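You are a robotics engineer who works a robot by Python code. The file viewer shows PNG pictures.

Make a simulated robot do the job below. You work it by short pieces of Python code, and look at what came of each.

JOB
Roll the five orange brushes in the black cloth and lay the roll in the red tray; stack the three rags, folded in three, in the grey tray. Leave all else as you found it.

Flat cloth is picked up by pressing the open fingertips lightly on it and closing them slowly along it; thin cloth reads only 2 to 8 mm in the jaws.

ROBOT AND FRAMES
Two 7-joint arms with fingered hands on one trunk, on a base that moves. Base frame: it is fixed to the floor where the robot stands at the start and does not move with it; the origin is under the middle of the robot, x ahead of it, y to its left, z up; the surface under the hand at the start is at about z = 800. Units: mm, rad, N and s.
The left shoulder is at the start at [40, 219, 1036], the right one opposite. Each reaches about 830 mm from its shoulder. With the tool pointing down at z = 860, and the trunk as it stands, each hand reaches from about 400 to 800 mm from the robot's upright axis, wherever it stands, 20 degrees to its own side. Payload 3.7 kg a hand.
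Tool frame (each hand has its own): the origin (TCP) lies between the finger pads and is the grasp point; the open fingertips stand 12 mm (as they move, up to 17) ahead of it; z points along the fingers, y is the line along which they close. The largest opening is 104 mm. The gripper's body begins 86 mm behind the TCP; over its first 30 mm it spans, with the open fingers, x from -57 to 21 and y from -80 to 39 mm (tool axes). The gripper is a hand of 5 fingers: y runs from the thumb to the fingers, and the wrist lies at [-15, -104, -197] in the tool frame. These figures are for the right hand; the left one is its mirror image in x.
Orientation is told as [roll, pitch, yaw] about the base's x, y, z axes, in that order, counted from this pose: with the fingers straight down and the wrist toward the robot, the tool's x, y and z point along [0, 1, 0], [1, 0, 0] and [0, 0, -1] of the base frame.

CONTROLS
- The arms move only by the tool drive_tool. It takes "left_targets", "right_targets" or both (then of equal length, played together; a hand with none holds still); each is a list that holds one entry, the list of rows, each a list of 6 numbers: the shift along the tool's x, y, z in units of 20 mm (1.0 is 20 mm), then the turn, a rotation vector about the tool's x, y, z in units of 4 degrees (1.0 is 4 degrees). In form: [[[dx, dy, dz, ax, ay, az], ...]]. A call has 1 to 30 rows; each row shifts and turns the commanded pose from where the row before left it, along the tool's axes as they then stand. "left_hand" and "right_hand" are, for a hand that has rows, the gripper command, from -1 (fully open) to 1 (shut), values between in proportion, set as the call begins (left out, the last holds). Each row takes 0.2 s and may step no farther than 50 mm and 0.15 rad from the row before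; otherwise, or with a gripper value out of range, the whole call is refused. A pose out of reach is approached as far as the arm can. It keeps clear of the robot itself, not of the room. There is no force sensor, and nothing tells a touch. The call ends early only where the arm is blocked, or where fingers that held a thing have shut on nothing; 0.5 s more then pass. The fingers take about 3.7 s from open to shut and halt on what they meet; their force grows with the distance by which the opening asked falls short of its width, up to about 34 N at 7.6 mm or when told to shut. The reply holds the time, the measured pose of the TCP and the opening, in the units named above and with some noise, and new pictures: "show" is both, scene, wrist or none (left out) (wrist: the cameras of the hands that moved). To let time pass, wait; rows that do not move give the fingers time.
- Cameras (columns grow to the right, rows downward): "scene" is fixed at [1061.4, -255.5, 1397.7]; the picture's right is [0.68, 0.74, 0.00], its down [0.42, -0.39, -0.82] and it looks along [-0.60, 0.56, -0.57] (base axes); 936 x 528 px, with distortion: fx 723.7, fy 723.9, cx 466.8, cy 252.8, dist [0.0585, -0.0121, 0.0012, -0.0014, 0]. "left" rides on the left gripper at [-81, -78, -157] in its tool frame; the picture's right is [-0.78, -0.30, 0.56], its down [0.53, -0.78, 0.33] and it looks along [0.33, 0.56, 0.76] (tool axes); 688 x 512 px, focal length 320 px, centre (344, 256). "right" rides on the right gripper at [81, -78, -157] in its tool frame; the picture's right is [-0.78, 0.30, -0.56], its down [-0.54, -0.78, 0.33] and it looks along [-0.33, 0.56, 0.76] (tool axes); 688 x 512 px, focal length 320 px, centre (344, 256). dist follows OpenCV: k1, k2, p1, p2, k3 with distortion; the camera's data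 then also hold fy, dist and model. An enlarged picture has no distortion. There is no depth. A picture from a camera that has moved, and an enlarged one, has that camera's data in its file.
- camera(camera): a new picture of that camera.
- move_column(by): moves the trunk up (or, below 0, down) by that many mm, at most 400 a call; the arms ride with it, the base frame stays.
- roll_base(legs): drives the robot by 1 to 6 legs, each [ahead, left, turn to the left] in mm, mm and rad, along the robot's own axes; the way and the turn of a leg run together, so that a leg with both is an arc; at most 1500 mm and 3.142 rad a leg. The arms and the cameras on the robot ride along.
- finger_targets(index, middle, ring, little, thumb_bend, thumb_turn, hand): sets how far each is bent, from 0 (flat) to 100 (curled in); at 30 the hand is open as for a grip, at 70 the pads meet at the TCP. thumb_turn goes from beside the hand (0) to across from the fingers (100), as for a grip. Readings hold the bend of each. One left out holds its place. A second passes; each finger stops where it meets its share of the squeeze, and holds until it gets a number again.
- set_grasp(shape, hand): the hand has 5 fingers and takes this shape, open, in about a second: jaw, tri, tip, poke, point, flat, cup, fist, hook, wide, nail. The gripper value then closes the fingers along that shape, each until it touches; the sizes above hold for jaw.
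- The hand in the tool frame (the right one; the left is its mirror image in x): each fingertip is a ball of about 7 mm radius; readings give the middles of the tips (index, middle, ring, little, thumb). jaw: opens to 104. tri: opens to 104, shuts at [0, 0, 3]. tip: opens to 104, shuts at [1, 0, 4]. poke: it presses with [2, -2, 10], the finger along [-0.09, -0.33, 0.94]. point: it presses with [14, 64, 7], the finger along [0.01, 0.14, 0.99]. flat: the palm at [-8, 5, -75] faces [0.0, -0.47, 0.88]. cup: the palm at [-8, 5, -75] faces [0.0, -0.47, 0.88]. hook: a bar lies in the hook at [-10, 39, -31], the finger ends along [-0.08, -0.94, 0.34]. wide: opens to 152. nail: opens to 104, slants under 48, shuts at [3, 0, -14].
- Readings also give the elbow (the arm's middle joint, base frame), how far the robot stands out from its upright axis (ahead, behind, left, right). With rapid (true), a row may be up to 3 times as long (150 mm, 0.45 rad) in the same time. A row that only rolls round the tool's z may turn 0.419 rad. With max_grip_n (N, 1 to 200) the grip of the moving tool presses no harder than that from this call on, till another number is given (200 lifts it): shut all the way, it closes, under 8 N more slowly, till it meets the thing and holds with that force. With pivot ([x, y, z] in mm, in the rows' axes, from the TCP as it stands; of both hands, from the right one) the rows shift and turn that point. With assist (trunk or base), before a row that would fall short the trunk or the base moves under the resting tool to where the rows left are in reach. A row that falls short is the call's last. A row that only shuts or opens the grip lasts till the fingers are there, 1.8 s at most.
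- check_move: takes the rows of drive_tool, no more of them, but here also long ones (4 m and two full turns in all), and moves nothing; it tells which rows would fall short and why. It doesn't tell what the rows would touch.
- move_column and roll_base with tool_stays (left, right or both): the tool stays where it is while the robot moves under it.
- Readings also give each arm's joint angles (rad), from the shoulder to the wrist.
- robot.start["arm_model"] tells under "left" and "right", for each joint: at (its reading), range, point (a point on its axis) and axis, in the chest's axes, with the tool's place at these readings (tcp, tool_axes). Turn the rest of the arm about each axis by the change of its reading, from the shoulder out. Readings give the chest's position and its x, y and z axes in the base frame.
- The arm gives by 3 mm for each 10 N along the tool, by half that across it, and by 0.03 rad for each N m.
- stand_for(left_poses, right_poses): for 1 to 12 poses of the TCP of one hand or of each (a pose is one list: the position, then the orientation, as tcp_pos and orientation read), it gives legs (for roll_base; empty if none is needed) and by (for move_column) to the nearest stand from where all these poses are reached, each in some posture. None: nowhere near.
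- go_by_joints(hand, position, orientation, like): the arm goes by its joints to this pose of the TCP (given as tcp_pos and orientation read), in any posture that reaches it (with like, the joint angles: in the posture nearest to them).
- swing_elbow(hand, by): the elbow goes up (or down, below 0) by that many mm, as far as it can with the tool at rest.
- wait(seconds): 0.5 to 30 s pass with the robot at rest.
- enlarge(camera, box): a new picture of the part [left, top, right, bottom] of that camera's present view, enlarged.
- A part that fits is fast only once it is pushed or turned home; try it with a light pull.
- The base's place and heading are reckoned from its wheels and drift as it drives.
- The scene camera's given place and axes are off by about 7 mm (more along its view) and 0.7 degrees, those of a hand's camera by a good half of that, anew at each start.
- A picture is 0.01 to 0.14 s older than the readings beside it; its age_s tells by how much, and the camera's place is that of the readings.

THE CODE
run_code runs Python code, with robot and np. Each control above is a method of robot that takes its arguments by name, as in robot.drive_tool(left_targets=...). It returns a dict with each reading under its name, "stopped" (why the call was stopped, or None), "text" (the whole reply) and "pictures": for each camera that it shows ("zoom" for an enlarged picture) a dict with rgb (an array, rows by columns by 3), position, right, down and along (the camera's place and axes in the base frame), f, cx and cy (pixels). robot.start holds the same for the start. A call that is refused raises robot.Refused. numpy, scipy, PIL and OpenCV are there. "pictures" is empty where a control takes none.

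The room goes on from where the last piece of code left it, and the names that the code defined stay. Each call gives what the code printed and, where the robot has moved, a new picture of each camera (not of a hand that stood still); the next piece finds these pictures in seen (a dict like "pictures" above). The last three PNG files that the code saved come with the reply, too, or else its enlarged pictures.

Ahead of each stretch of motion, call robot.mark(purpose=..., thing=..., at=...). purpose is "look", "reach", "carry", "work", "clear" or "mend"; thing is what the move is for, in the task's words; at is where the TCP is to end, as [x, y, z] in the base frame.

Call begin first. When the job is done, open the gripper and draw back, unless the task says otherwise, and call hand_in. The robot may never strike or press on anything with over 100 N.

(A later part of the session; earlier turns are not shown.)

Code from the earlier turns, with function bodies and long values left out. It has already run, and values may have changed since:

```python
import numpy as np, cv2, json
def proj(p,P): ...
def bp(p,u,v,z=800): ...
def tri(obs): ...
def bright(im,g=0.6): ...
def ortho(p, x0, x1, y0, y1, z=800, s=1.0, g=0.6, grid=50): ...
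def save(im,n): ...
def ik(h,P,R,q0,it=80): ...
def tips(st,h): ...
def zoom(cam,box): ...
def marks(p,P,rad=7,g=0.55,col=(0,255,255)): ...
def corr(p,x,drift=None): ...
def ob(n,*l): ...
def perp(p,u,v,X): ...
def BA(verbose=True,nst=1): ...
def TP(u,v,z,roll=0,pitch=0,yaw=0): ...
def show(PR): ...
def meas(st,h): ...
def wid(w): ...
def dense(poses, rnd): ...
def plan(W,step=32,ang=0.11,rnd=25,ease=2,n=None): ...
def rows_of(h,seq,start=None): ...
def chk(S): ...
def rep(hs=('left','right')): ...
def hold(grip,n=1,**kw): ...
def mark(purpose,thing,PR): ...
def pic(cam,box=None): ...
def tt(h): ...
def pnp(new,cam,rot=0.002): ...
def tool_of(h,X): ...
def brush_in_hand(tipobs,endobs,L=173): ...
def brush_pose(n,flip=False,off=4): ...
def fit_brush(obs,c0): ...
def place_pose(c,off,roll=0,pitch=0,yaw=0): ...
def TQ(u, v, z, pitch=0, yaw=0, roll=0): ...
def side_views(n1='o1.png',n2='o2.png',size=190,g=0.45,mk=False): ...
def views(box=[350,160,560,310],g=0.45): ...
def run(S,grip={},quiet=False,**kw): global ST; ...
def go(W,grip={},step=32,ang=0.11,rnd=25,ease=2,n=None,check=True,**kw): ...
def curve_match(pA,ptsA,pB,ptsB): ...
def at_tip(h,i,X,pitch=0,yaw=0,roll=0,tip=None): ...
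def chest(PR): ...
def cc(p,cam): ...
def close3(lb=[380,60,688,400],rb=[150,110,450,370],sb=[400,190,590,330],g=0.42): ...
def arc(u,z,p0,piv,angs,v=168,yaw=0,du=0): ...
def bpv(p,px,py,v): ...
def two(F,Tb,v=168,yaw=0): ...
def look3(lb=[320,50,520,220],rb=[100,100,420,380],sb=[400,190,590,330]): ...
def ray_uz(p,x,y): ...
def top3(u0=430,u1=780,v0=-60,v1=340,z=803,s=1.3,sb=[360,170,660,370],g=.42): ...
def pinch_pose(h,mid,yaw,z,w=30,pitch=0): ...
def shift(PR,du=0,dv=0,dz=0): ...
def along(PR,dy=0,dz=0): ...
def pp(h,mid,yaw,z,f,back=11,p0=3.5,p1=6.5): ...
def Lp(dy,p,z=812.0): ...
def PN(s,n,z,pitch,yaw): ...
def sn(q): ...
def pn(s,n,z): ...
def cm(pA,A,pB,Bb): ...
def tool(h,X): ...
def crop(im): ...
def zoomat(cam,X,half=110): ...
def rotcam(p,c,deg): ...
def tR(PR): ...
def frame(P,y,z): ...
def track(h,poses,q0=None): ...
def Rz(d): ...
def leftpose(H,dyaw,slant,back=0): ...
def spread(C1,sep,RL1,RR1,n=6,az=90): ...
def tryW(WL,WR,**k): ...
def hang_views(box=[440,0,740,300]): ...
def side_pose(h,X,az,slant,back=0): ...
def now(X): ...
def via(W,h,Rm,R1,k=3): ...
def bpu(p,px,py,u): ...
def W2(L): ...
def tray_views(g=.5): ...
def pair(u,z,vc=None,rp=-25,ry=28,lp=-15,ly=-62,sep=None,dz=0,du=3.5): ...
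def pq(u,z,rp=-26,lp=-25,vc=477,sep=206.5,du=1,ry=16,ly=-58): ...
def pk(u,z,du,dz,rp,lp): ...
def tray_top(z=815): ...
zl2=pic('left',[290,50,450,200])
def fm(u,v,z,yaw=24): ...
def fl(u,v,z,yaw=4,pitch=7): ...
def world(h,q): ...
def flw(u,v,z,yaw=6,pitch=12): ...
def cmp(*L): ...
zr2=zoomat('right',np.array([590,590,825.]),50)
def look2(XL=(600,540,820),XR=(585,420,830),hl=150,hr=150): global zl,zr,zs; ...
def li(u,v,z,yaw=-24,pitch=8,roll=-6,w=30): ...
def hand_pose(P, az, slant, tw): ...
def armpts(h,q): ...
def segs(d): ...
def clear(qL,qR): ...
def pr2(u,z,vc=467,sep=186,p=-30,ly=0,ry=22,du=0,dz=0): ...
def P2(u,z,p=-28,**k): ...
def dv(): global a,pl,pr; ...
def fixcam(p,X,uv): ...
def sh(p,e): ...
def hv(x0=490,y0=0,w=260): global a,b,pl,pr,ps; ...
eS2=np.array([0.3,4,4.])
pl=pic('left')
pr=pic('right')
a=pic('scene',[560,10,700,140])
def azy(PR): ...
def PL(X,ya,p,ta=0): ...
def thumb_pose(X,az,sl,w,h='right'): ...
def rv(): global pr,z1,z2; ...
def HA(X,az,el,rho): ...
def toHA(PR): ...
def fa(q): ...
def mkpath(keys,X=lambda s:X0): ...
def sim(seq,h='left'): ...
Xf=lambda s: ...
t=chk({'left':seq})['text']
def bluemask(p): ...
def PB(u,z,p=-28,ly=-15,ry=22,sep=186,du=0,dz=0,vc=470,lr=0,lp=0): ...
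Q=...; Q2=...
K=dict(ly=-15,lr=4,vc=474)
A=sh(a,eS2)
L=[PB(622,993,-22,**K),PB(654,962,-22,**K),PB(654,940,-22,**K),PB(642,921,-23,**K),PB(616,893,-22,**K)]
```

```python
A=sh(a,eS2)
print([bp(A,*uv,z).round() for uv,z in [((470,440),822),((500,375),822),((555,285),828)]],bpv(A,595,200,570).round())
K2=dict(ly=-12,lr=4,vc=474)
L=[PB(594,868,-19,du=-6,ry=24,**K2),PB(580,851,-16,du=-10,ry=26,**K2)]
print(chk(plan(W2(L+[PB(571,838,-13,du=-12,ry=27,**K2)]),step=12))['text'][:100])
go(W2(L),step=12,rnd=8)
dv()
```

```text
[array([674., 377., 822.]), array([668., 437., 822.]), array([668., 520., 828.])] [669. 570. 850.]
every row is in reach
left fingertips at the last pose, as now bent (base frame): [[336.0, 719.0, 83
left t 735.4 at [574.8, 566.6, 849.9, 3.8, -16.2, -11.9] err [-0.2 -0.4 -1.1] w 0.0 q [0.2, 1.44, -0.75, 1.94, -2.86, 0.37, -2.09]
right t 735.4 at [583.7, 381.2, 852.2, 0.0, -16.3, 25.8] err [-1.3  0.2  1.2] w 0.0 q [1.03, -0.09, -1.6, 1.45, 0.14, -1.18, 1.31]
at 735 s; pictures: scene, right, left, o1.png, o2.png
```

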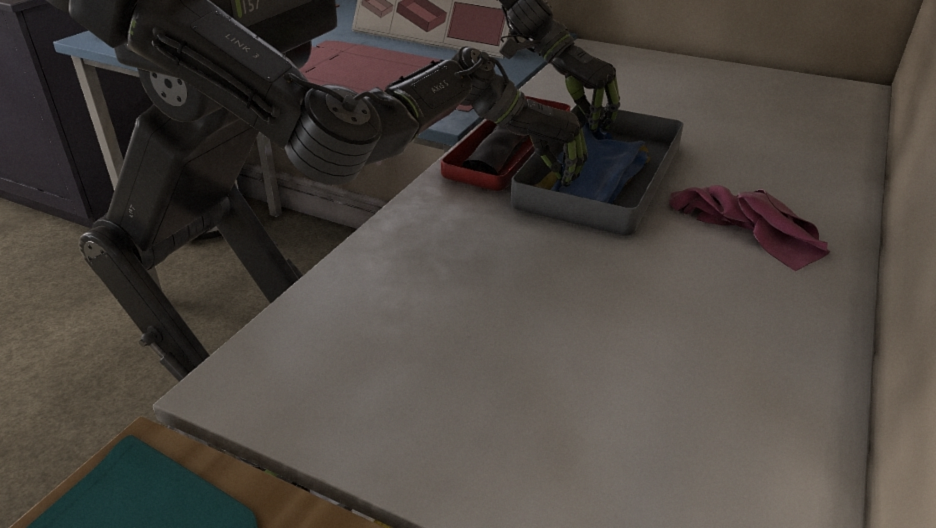

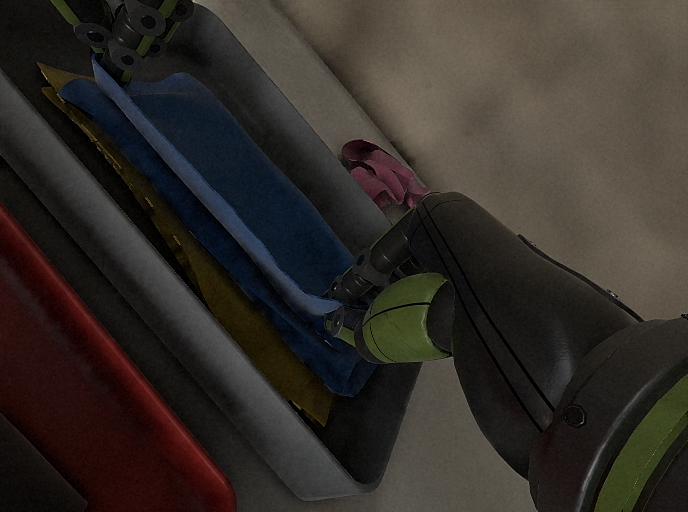

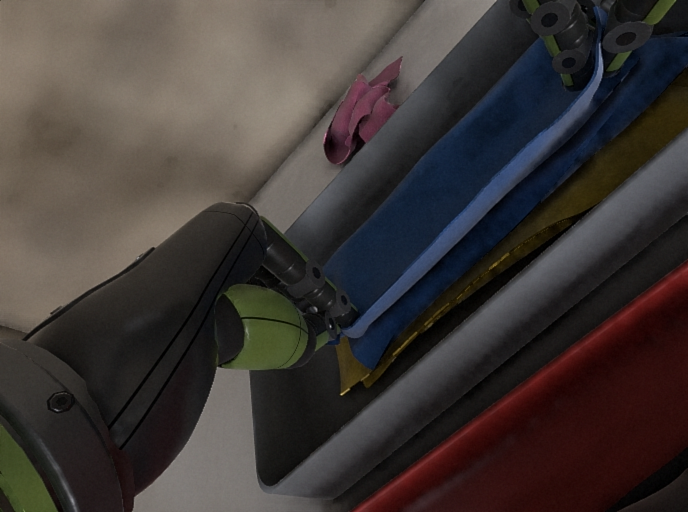

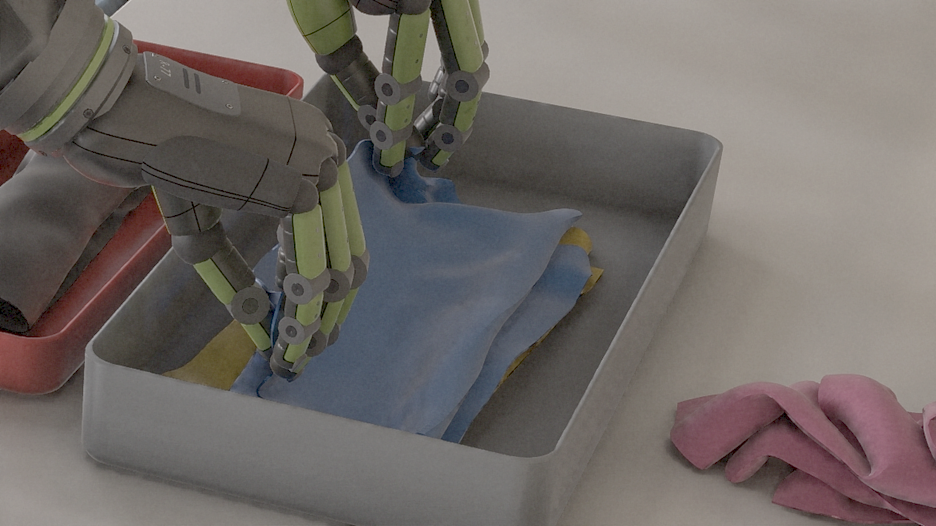

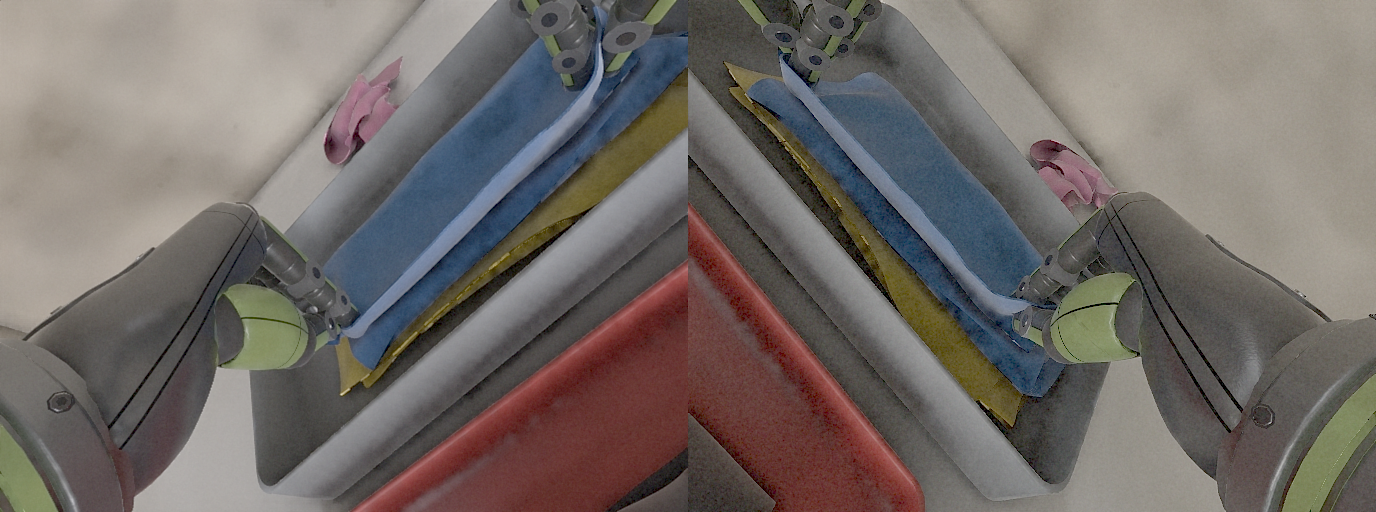

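```python
go(W2([PB(573,839,-13,du=-9,ry=27,**K2)]),step=8,ease=1)
mark('clear','blue rag',PB(565,880)[1])
S=plan(W2([PB(574,842,-13,du=-9,ry=27,**K2)]),n=2,ease=0)
for h in S: S[h]+=[S[h][-1]]*4
run(S,{'left':14,'right':14})
dv()
print(tt('left').round(),tt('right').round())
```

```text
left t 736.5 at [568.8, 566.6, 837.7, 3.9, -13.5, -12.0] err [ 0.3 -0.4 -1.3] w 0.0 q [0.24, 1.43, -0.79, 1.93, -2.77, 0.39, -2.18]
right t 736.5 at [576.2, 381.3, 840.7, 0.0, -13.2, 26.9] err [-1.3  0.3  1.7] w 0.0 q [1.02, -0.1, -1.6, 1.43, 0.2, -1.17, 1.27]
left t 737.9 at [569.0, 566.4, 840.3, 3.9, -13.5, -12.0] err [-0.5 -0.6 -1.7] w 13.9 q [0.24, 1.43, -0.79, 1.93, -2.76, 0.4, -2.18]
right t 737.9 at [577.4, 381.5, 843.3, -0.1, -13.2, 26.9] err [-1.1  0.5  1.3] w 13.9 q [1.03, -0.1, -1.59, 1.43, 0.21, -1.17, 1.27]
[[582. 558. 840.]
 [587. 574. 840.]
 [588. 591. 845.]
 [589. 606. 859.]
 [554. 569. 834.]] [[588. 394. 843.]
 [595. 378. 843.]
 [601. 364. 847.]
 [608. 348. 859.]
 [565. 375. 837.]]
at 738 s; pictures: scene, right, left, o1.png, o2.png
```

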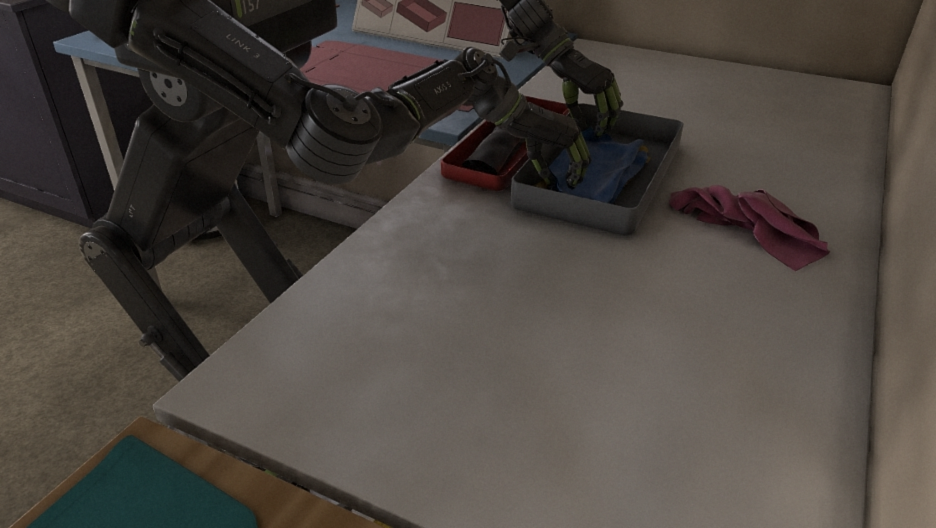

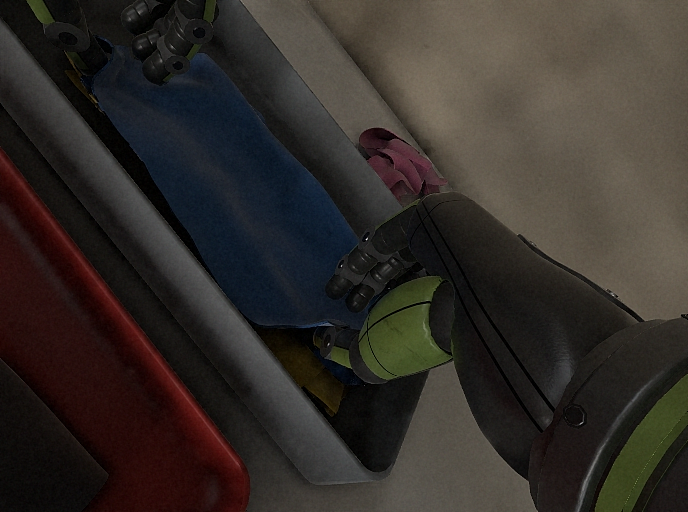

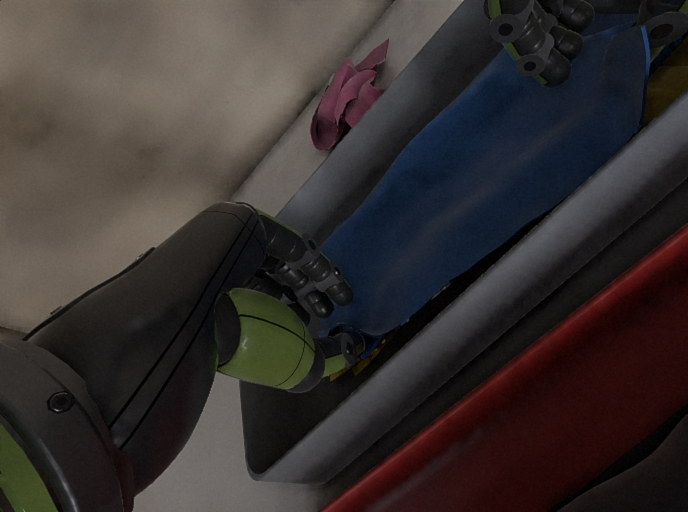

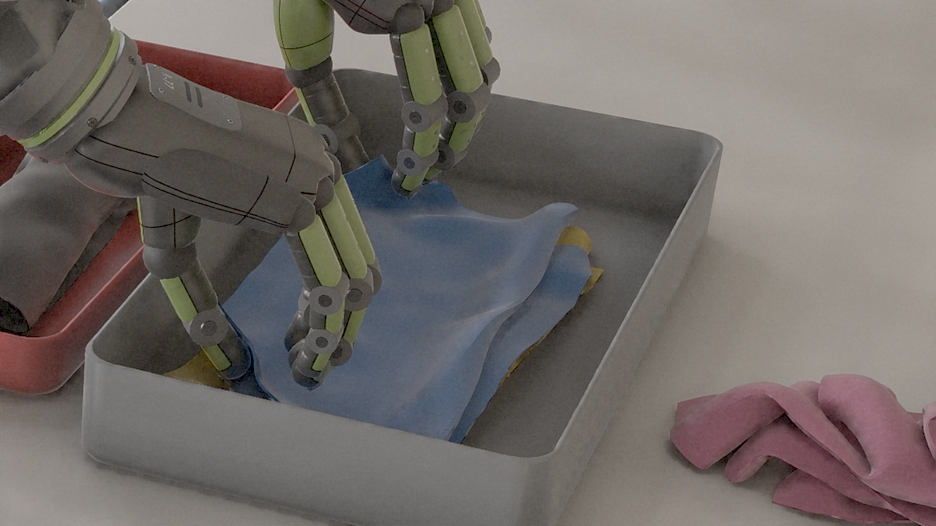

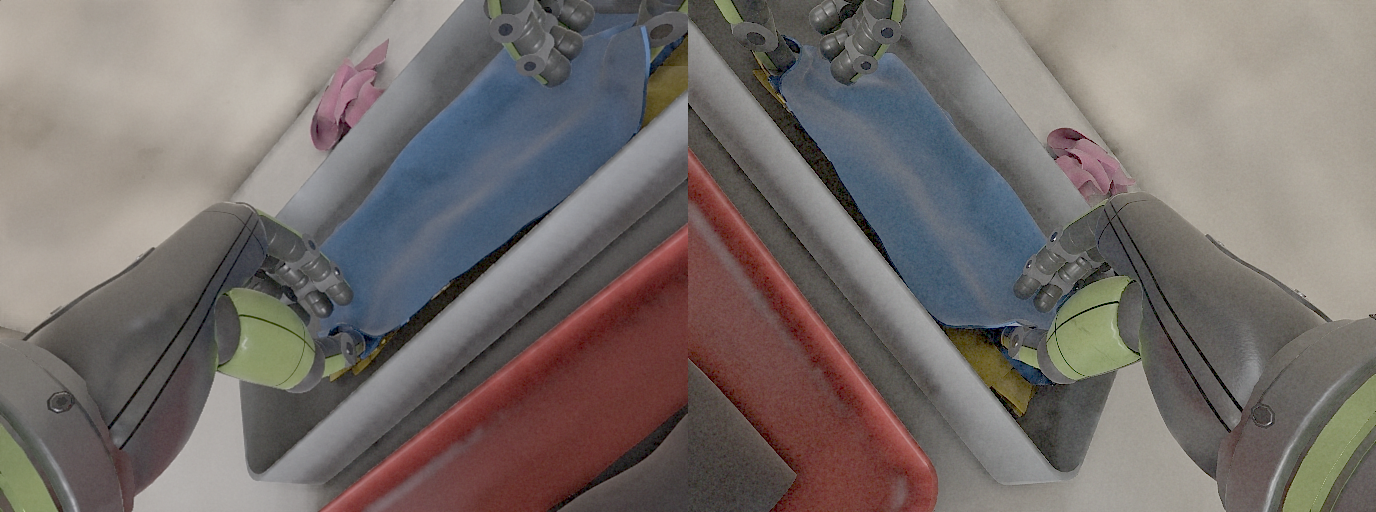

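```python
L=[PB(568,850,-13,du=-9,ry=27,sep=196,**K2),PB(560,870,-14,du=-9,ry=27,sep=208,**K2),PB(560,915,-16,du=-6,ry=24,sep=216,**K2)]
print(chk(plan(W2(L),step=14))['text'][:100])
go(W2(L),step=14,rnd=8)
dv()
```

```text
every row is in reach
left fingertips at the last pose, as now bent (base frame): [[339.0, 733.0, 91
left t 739.9 at [556.6, 581.6, 913.4, 3.8, -16.0, -11.9] err [-0.4 -0.4 -1.6] w 13.9 q [0.22, 1.68, -0.74, 2.06, -2.77, 0.32, -1.99]
right t 739.9 at [562.1, 366.3, 916.7, 0.1, -15.9, 23.8] err [-0.9  0.3  1.7] w 13.9 q [1.1, -0.06, -1.52, 1.66, 0.22, -1.4, 1.3]
at 740 s; pictures: scene, right, left, o1.png, o2.png
```

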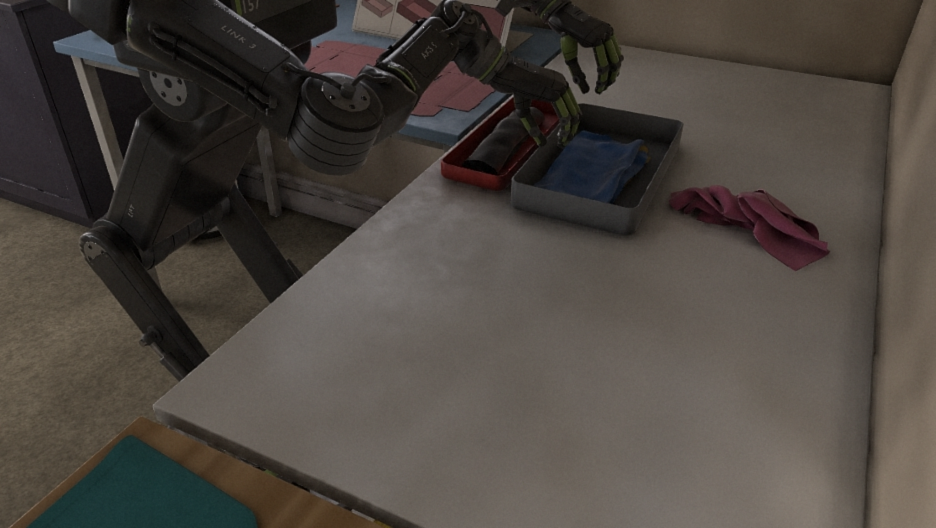

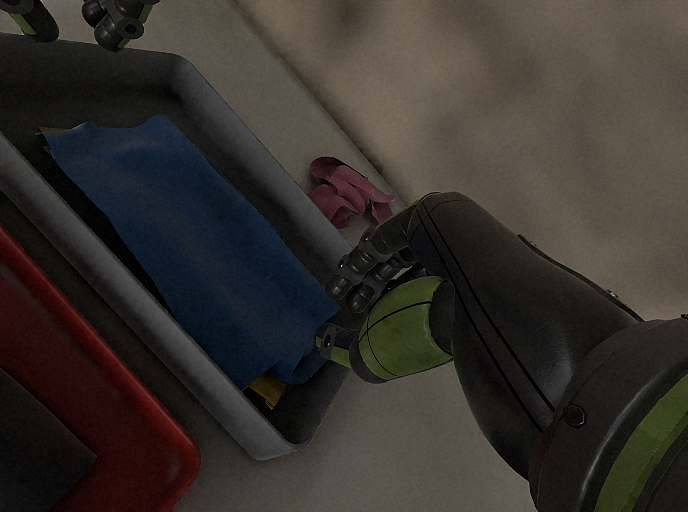

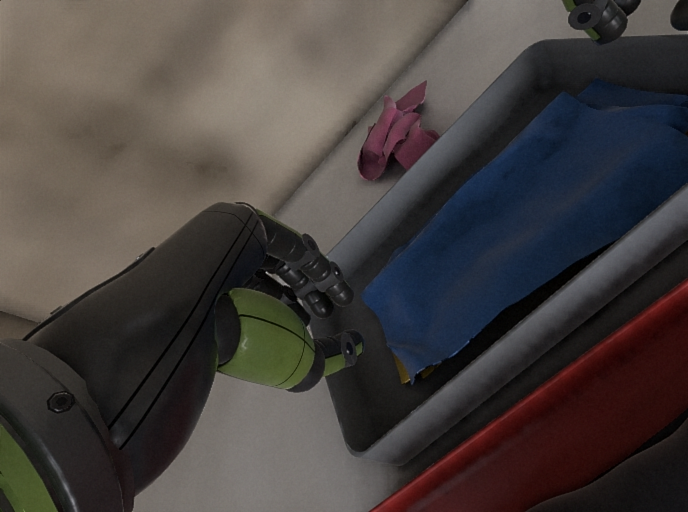

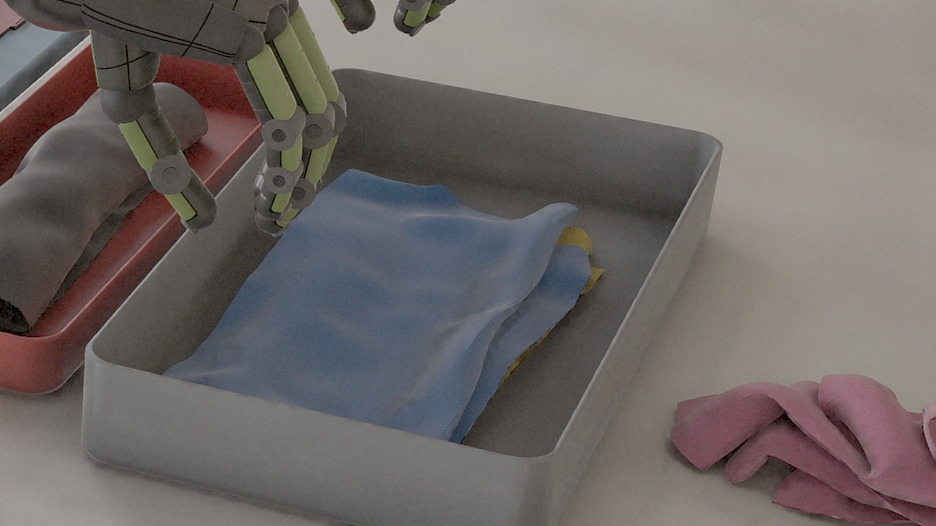

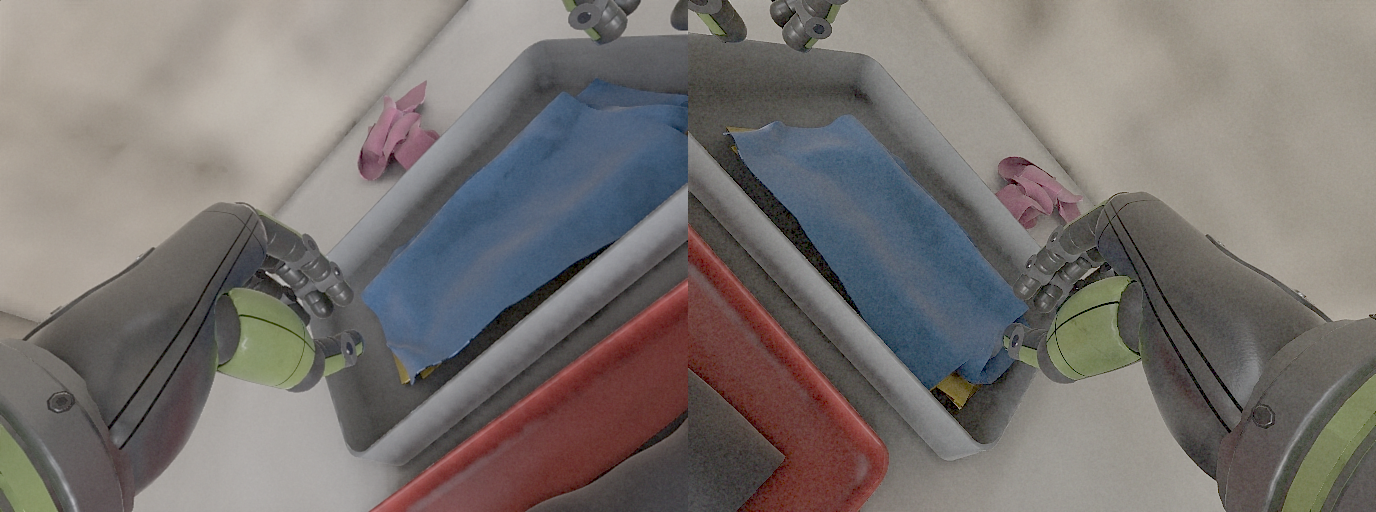

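```python
zl=pic('left',[330,55,470,200]);zr=pic('right',[280,135,420,240]);zs=pic('scene',[655,165,845,272])
save(bright(zs['rgb'],.5),'o1.png');save(np.hstack([cv2.resize(bright(zl['rgb'],.45),(688,512)),bright(zr['rgb'],.4)]),'o2.png');print(zl['rgb'].shape)
```

```text
(512, 688, 3)
at 740 s; pictures: o1.png, o2.png
```

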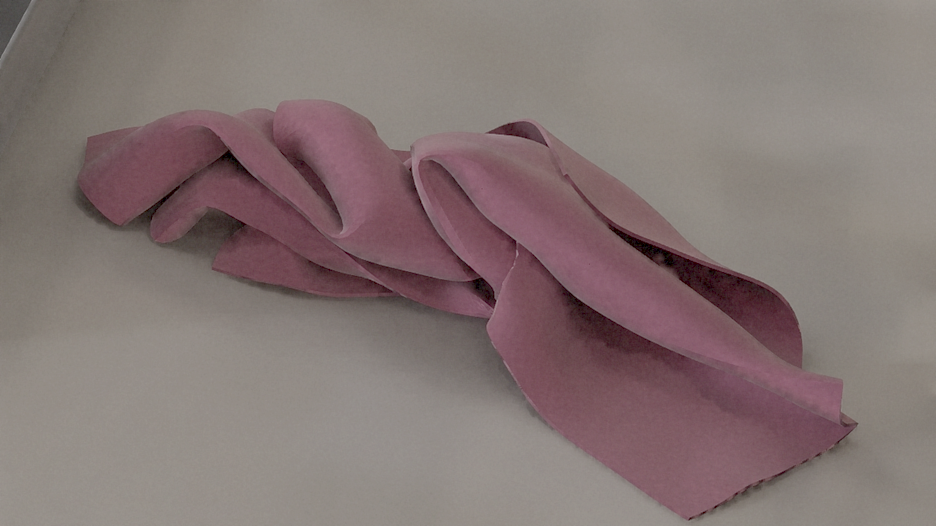

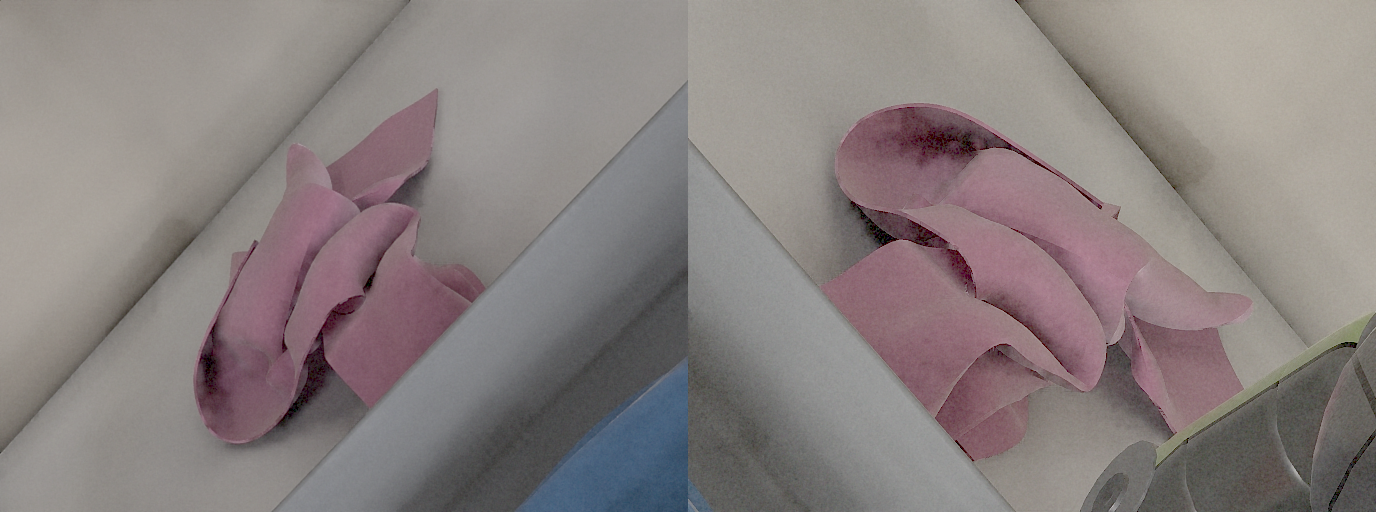

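```python
ZS=sh(zs,eS2)
def zl_(x,y): return (zl,x,y)
print('K2',tri([(zl,437,89),(ZS,690,518)]))
print('K4',tri([(zl,256,241),(zr,1118-688,207)]),tri([(zr,1118-688,207),(ZS,567,175)]))
print('tip',tri([(zl,295,145),(zr,1251-688,300)]))
print('peak',tri([(zl,419,208),(zr,1087-688,390),(ZS,340,236)]))
print('loop apex',tri([(zl,232,443),(zr,845-688,140)]))
print('inner',tri([(zl,288,345),(zr,902-688,210)]),tri([(zl,364,293),(zr,975-688,295)]))
def match(pa,polyA,pb,polyB,zs_=np.arange(800,880,.25)):
    PB_=np.array(polyB,float);dp=np.vstack([np.linspace(PB_[i],PB_[i+1],40) for i in range(len(PB_)-1)])
    for uv in polyA:
        X=np.array([bp(pa,*uv,z) for z in zs_]);U=proj(pb,X);d=np.linalg.norm(U[:,None]-dp[None],axis=2).min(1)
        ks=[k for k in range(1,len(d)-1) if d[k]<=d[k-1] and d[k]<d[k+1] and d[k]<4]
        print(uv,[(X[k].round().tolist(),U[k].round().tolist()) for k in ks])
loopL=[(235,285),(210,325),(196,370),(197,405),(212,432),(235,443),(265,432),(288,408),(300,375),(290,345)]
loopR=[(400,195),(340,155),(290,122),(250,106),(215,104),(175,118),(152,145),(149,175),(165,200),(195,210),(215,210)]
match(zl,loopL,zr,loopR)
save(np.hstack([ortho(pl,500,756,300,660,z=822,s=1.6,g=.55,grid=20),ortho(pr,500,756,300,660,z=822,s=1.6,g=.5,grid=20)]),'o1.png')
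```

```text
K2 (array([945.00969125, 342.05812764, 806.00307134]), [0.8, 0.8])
K4 (array([864.42276719, 454.31684219, 854.84200538]), [1.5, 1.5]) (array([886.91994331, 457.01421666, 845.33646509]), [1.5, 1.5])
tip (array([922.72529179, 408.83251943, 845.47186742]), [0.1, 0.1])
peak (array([827.79363417, 412.94525579, 829.21559692]), [5.3, 5.2, 1.7])
loop apex (array([809.37855719, 515.11263192, 830.00345704]), [1.3, 1.3])
inner (array([770.29767888, 479.5140292 , 856.04312282]), [3.3, 3.3]) (array([771.51592631, 451.25776979, 851.75833993]), [0.3, 0.3])
(235, 285) [([836.0, 474.0, 860.0], [354.0, 166.0]), ([834.0, 474.0, 860.0], [353.0, 165.0]), ([832.0, 474.0, 861.0], [352.0, 164.0]), ([830.0, 474.0, 862.0], [350.0, 162.0]), ([829.0, 474.0, 862.0], [349.0, 161.0]), ([828.0, 475.0, 863.0], [348.0, 160.0]), ([826.0, 475.0, 864.0], [347.0, 159.0]), ([824.0, 475.0, 864.0], [345.0, 158.0]), ([822.0, 475.0, 865.0], [344.0, 156.0]), ([821.0, 475.0, 866.0], [343.0, 155.0]), ([819.0, 475.0, 867.0], [341.0, 153.0])]
(210, 325) [([853.0, 489.0, 848.0], [321.0, 144.0]), ([852.0, 489.0, 849.0], [320.0, 143.0]), ([850.0, 489.0, 850.0], [319.0, 142.0]), ([848.0, 490.0, 850.0], [318.0, 141.0]), ([847.0, 490.0, 851.0], [317.0, 140.0]), ([845.0, 490.0, 852.0], [316.0, 139.0]), ([844.0, 490.0, 852.0], [315.0, 137.0]), ([843.0, 490.0, 853.0], [314.0, 137.0]), ([841.0, 490.0, 854.0], [313.0, 135.0]), ([836.0, 490.0, 856.0], [309.0, 132.0])]
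(196, 370) [([828.0, 506.0, 851.0], [251.0, 107.0]), ([827.0, 506.0, 852.0], [250.0, 106.0])]
(197, 405) [([825.0, 514.0, 842.0], [208.0, 107.0])]
(212, 432) [([817.0, 517.0, 834.0], [170.0, 124.0])]
(235, 443) [([810.0, 514.0, 827.0], [152.0, 152.0])]
(265, 432) [([820.0, 503.0, 816.0], [172.0, 202.0]), ([801.0, 504.0, 826.0], [157.0, 188.0]), ([800.0, 504.0, 827.0], [156.0, 187.0])]
(288, 408) [([779.0, 493.0, 838.0], [166.0, 200.0]), ([776.0, 493.0, 840.0], [163.0, 198.0])]
(300, 375) [([773.0, 483.0, 847.0], [199.0, 210.0]), ([729.0, 487.0, 871.0], [150.0, 162.0])]
(290, 345) []
at 740 s; pictures: o1.png
```

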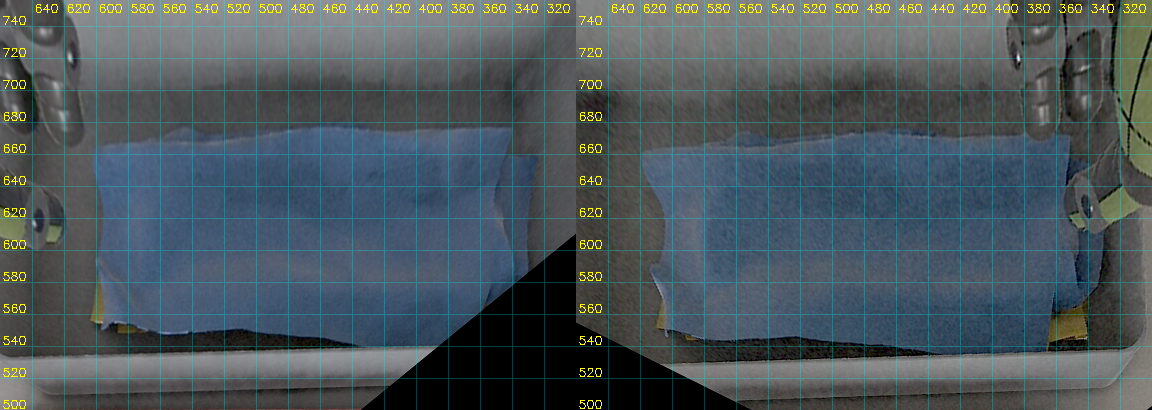

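```python
WL=[TP(600,565,960,3,-17,-6),TP(745,500,990,0,-15,0)]
WR=[TP(562,310,965,10,-16,18),TP(572,210,1020,45,-10,-8),side_pose('right',(585,110,1045),46,14)]
S,t=tryW(WL,WR,ang=.13);Q,w,st=sim(S['left']);Q2,w2,st2=sim(S['right'],'right');print(t,len(Q),Q[-1].round(2),Q2[-1].round(2),min(clear(a_,b_)[0] for a_,b_ in zip(Q[::2],Q2[::2])))
assert t.startswith('every')
mark('reach','pink rag',TP(860,460,850))
go({'left':WL,'right':WR},{'left':30,'right':40},ang=.13)
pl=pic('left');Xh=np.array([840,440,830.]);zl2=zoomat('left',Xh,110);zr2=zoomat('right',Xh,70)
save(cv2.resize(bright(zl2['rgb'],.45),None,fx=1.5,fy=1.5),'o1.png');save(bright(zr2['rgb'],.4),'o2.png')
```

```text
Traceback (most recent call last):
  File "code331", line 3, in <module>
    S,t=tryW(WL,WR,ang=.13);Q,w,st=sim(S['left']);Q2,w2,st2=sim(S['right'],'right');print(t,len(Q),Q[-1].round(2),Q2[-1].round(2),min(clear(a_,b_)[0] for a_,b_ in zip(Q[::2],Q2[::2])))
        ~~~~^^^^^^^^^^^^^^^
  File "code138", line 2, in tryW
    S=plan({'left':WL,'right':WR},**k);return S,chk(S)['text'].split('\n')[0][:170]
  File "code10", line 20, in plan
    V=np.hstack(VV)
ValueError: all the input array dimensions except for the concatenation axis must match exactly, but along dimension 0, the array at index 0 has size 3 and the array at index 1 has size 4
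at 740 s; pictures: none, as the robot has not moved
```

```python
WL=[TP(580,575,950,3,-17,-9),TP(650,545,980,1,-16,-4),TP(745,500,990,0,-15,0)]
S,t=tryW(WL,WR,ang=.13);Q,w,st=sim(S['left']);Q2,w2,st2=sim(S['right'],'right');print(t,len(Q),Q[-1].round(2),Q2[-1].round(2),min(clear(a_,b_)[0] for a_,b_ in zip(Q[::2],Q2[::2])))
assert t.startswith('every')
mark('reach','pink rag',TP(860,460,850))
go({'left':WL,'right':WR},{'left':30,'right':40},ang=.13)
pl=pic('left');Xh=np.array([840,440,830.]);zl2=zoomat('left',Xh,110);zr2=zoomat('right',Xh,70)
save(cv2.resize(bright(zl2['rgb'],.45),None,fx=1.5,fy=1.5),'o1.png');save(bright(zr2['rgb'],.4),'o2.png')
```

```text
every row is in reach 17 [ 0.82  0.82 -0.58  1.62 -2.47  1.12 -2.67] [ 0.38  0.57 -0.84  2.4  -0.37 -1.26  2.36] (124, 'cam', 'cam')
left t 743.7 at [744.1, 499.6, 989.3, -0.3, -15.2, 0.2] err [-0.9 -0.4 -0.7] w 29.1 q [0.84, 0.84, -0.61, 1.63, -2.46, 1.1, -2.64]
right t 743.7 at [582.9, 109.5, 1046.4, 76.0, 0.2, -44.5] err [-2.1 -0.5  1.4] w 40.9 q [0.39, 0.56, -0.85, 2.41, -0.38, -1.29, 2.37]
at 744 s; pictures: scene, right, left, o1.png, o2.png
```

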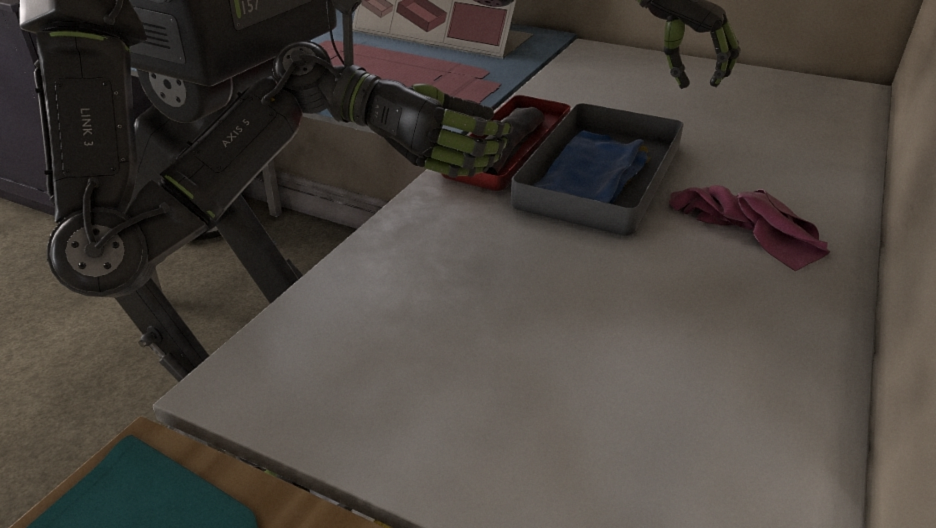

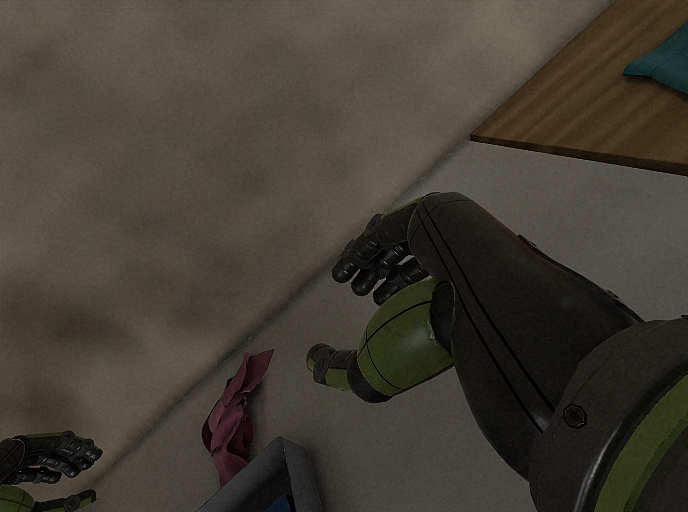

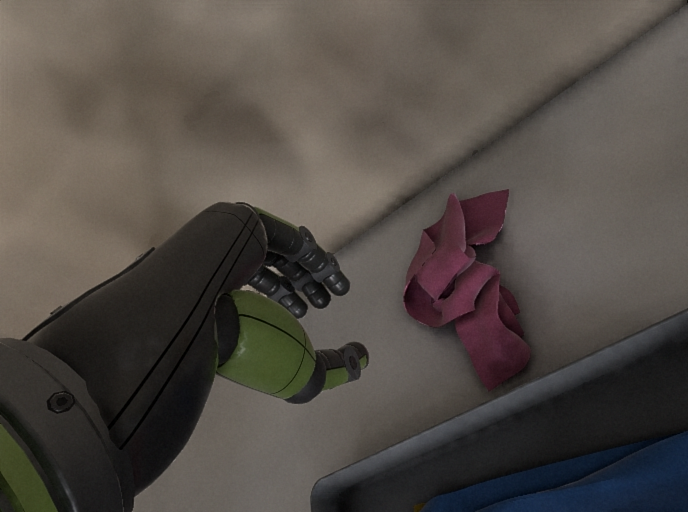

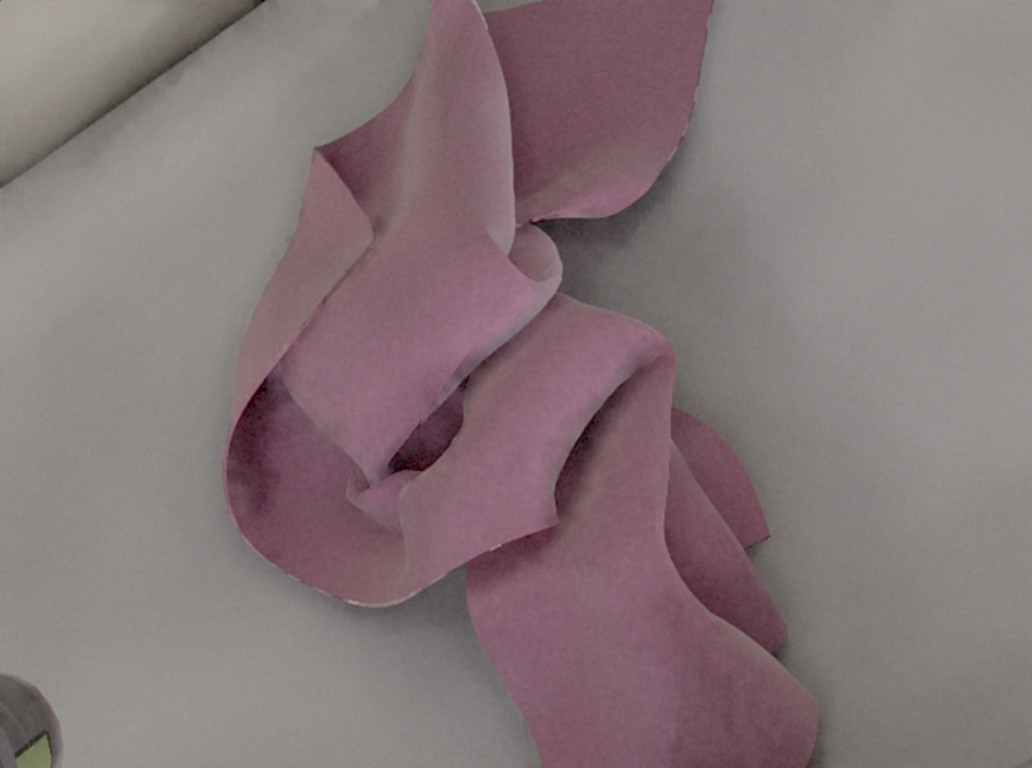

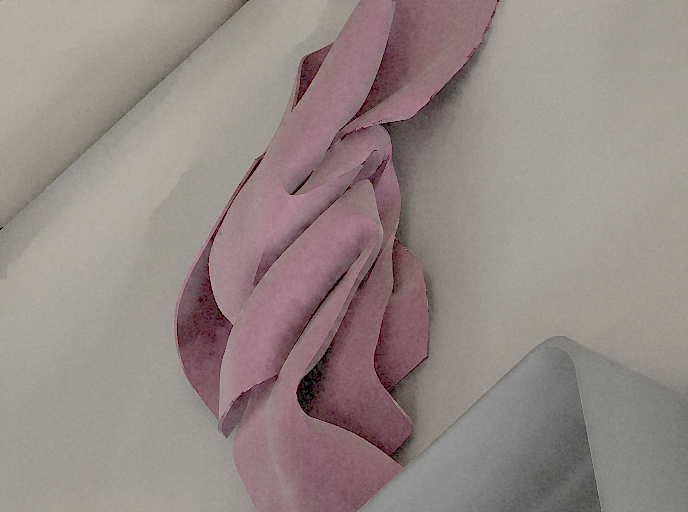

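```python
f=lambda x,y:(zl2,x/1.5,y/1.5)
print('K4',tri([f(373,235),(zl,256,241)]),tri([f(373,235),(zr,430,207)]),tri([f(373,235),(ZS,567,175)]),tri([f(373,235),(zr2,263,155)]))
print('fold',tri([f(317,149),(zl,233,253)]),tri([f(317,149),(zr2,303,57)]),tri([f(317,149),(ZS,780,292)]))
print('K2',tri([(pl,509,189),(ZS,690,518)]))
zk=zoomat('left',np.array([870,455,845.]),45);zks=zoomat('scene',np.array([870,450,840.]),50)
save(bright(zk['rgb'],.45),'o1.png');save(bright(zks['rgb'],.45),'o2.png')
zkr=zoomat('right',np.array([870,450,840.]),35);save(bright(zkr['rgb'],.4),'o3.png')
```

```text
K4 (array([891.30957868, 450.47065632, 842.05081524]), [0.1, 0.1]) (array([884.83410578, 453.41076239, 848.03230441]), [3.9, 3.9]) (array([886.48835314, 449.80181696, 847.33669825]), [0.2, 0.2]) (array([876.21236685, 447.97163746, 859.25338638]), [1.0, 1.0])
fold (array([949.476979  , 454.45179985, 822.53826536]), [0.3, 0.3]) (array([936.2444603 , 452.17354714, 838.23561896]), [2.5, 2.5]) (array([953.17438181, 455.53216989, 820.85282478]), [1.2, 1.2])
K2 (array([945.06391173, 342.99289867, 805.7881692 ]), [0.5, 0.5])
at 744 s; pictures: o1.png, o2.png, o3.png
```

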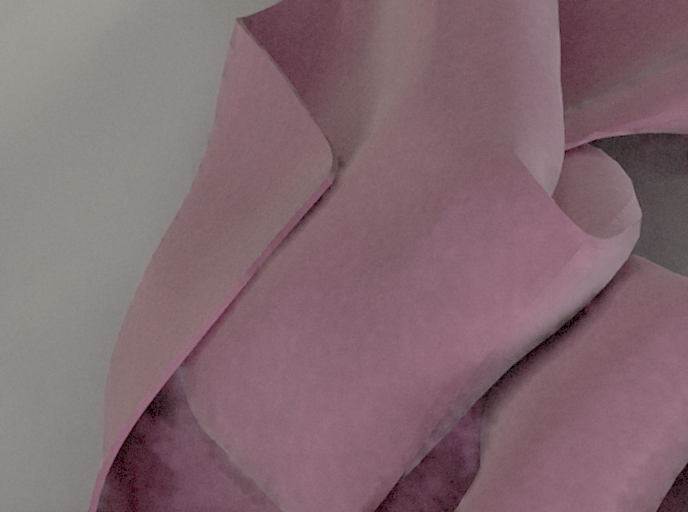

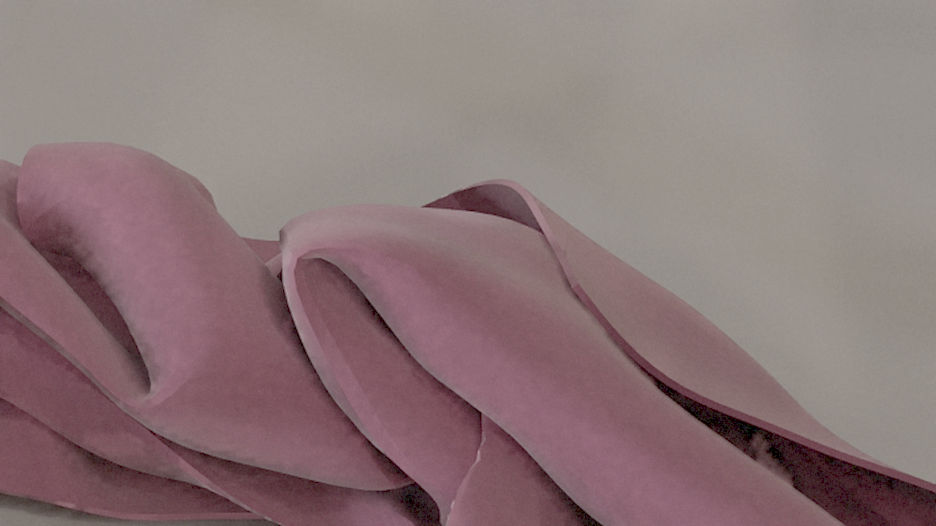

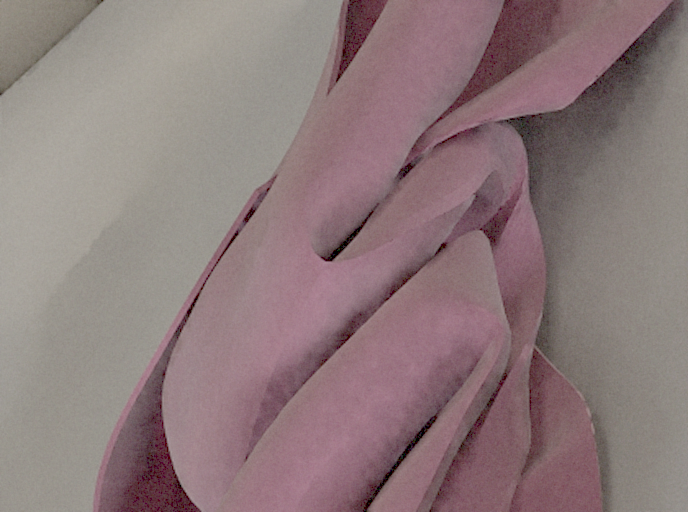

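```python
pts2=[(300,335),(280,360),(255,392),(235,425),(224,470),(232,515),(265,560),(320,592),(370,605)]
pts2=[(x/1.5,y/1.5) for x,y in pts2]
def match(pa,polyA,pb,polyB,zs_=np.arange(805,875,.25)):
    PB_=np.array(polyB,float);dp=np.vstack([np.linspace(PB_[i],PB_[i+1],200) for i in range(len(PB_)-1)])
    for uv in polyA:
        X=np.array([bp(pa,*uv,z) for z in zs_]);U=proj(pb,X);d=np.linalg.norm(U[:,None]-dp[None],axis=2).min(1)
        ks=[k for k in range(1,len(d)-1) if d[k]==d[max(0,k-12):k+13].min() and d[k]<3]
        print(np.round(uv),[X[k].round().tolist() for k in ks])
match(zl2,pts2,zl,[(256,241)]+loopL);print()
match(zl2,pts2,zr,loopR);print('ridge end')
match(zl2,[(x/1.5,y/1.5) for x,y in [(285,385),(310,420),(345,450)]],zr2,[(225,215),(212,245),(210,275),(218,305),(232,322)])
```

```text
[200. 223.] [[878.0, 478.0, 840.0]]
[187. 240.] [[874.0, 485.0, 840.0]]
[170. 261.] [[873.0, 495.0, 836.0]]
[157. 283.] [[870.0, 504.0, 832.0]]
[149. 313.] [[870.0, 515.0, 820.0]]
[155. 343.] [[854.0, 516.0, 823.0], [842.0, 511.0, 838.0]]
[177. 373.] [[845.0, 516.0, 812.0], [808.0, 499.0, 864.0]]
[213. 395.] [[830.0, 506.0, 812.0]]
[247. 403.] [[817.0, 494.0, 818.0]]

[200. 223.] [[874.0, 477.0, 844.0]]
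[187. 240.] [[871.0, 484.0, 843.0]]
[170. 261.] [[868.0, 493.0, 842.0]]
[157. 283.] [[862.0, 501.0, 842.0]]
[149. 313.] [[852.0, 507.0, 842.0]]
[155. 343.] [[835.0, 507.0, 848.0]]
[177. 373.] [[812.0, 500.0, 860.0]]
[213. 395.] [[831.0, 506.0, 809.0], [789.0, 488.0, 874.0]]
[247. 403.] [[810.0, 491.0, 829.0]]
ridge end
[190. 257.] [[857.0, 483.0, 852.0]]
[207. 280.] [[846.0, 482.0, 849.0]]
[230. 300.] [[837.0, 478.0, 845.0]]
at 744 s; pictures: none, as the robot has not moved
```

```python
def dens(P): P=np.array(P,float);return np.vstack([np.linspace(P[i],P[i+1],100) for i in range(len(P)-1)])
views=[(zl,dens([(256,241)]+loopL)),(zr,dens([(430,207)]+loopR)),(zkr,dens([(277,175),(255,192),(215,255),(165,338),(125,405),(100,465),(96,510)])),(sh(zks,eS2),dens([(640,360),(600,320),(572,285),(545,230),(525,192),(500,181),(470,187),(425,207)]))]
zs_=np.arange(810,870,.5)
for uv in [(345/1.5,275/1.5),(320/1.5,308/1.5)]+pts2[:7]:
    X=np.array([bp(zl2,*uv,z) for z in zs_]);D=[]
    for p,dp in views:
        U=proj(p,X);D.append(np.linalg.norm(U[:,None]-dp[None],axis=2).min(1)*np.linalg.norm(X[60]-p['position'])/p['f'])
    D=np.array(D);k=(np.minimum(D,8)**2).sum(0).argmin();print(np.round(uv),X[k].round(),D[:,k].round(1),zs_[D.argmin(1)])
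print(zl['f'],zl['cx'],zl['cy'],zr['f'])
```

```text
[230. 183.] [883. 460. 844.] [ 1.8  2.1 11.5  0.8] [841.  848.5 864.5 858. ]
[213. 205.] [880. 470. 842.] [ 1.5  1.7 12.7  1.3] [839.  845.  863.5 836.5]
[200. 223.] [876. 477. 842.] [ 0.9  1.5 12.7  2.2] [839.5 844.  863.  832. ]
[187. 240.] [871. 484. 844.] [ 1.9  0.2 11.1  1.5] [840.  843.  862.  821.5]
[170. 261.] [869. 494. 840.] [ 1.5  1.  12.4  0.3] [836.  842.  858.5 814.5]
[157. 283.] [867. 503. 836.] [ 1.4  3.2 13.7  1.1] [832.5 842.  853.5 835. ]
[149. 313.] [862. 511. 830.] [ 1.1  6.3 14.9  2.6] [822.  842.5 843.  828. ]
[155. 343.] [835. 508. 848.] [ 1.5  0.3 26.4 33.6] [838.5 848.  835.  819. ]
[177. 373.] [810. 500. 861.] [ 1.4  0.8 46.  62.3] [812.  859.5 833.5 810. ]
1131.6 146.3 709.7 1562.7
at 744 s; pictures: none, as the robot has not moved
```

```python
G=TP(864,503,826,0,-26,22);Pre=(G[0]+np.array([0,0,0])-48*G[1][:,2],G[1]);print(show(Pre))
W=[TP(800,495,940,0,-21,14),Pre]
print(chk(plan({'left':W+[G]}))['text'][:200])
go({'left':W},{'left':30},step=28)
pl=pic('left');zl3=zoomat('left',np.array([860,495,835.]),90);zs3=zoomat('scene',np.array([860,495,850.]),70)
save(cv2.resize(bright(zl3['rgb'],.45),None,fx=1.5,fy=1.5),'o1.png');save(bright(zs3['rgb'],.45),'o2.png');print(tt('left').round())
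```

```text
[844.5, 495.1, 869.1, 0.0, -26.0, 22.0]
every row is in reach
left fingertips at the last pose, as now bent (base frame): [[660.0, 777.0, 832.0], [649.0, 790.0, 832.0], [637.0, 802.0, 836.0], [623.0, 810.0, 847.0], [626.0, 754.0, 813.0]]
left t 746.0 at [844.4, 494.5, 869.4, -0.5, -26.1, 22.2] err [-0.1 -0.6  0.3] w 29.1 q [1.38, 0.56, -1.93, 1.06, -2.86, 0.78, -1.33]
[[866. 497. 876.]
 [860. 513. 876.]
 [852. 528. 879.]
 [844. 541. 890.]
 [827. 488. 857.]]
at 746 s; pictures: scene, left, o1.png, o2.png
```

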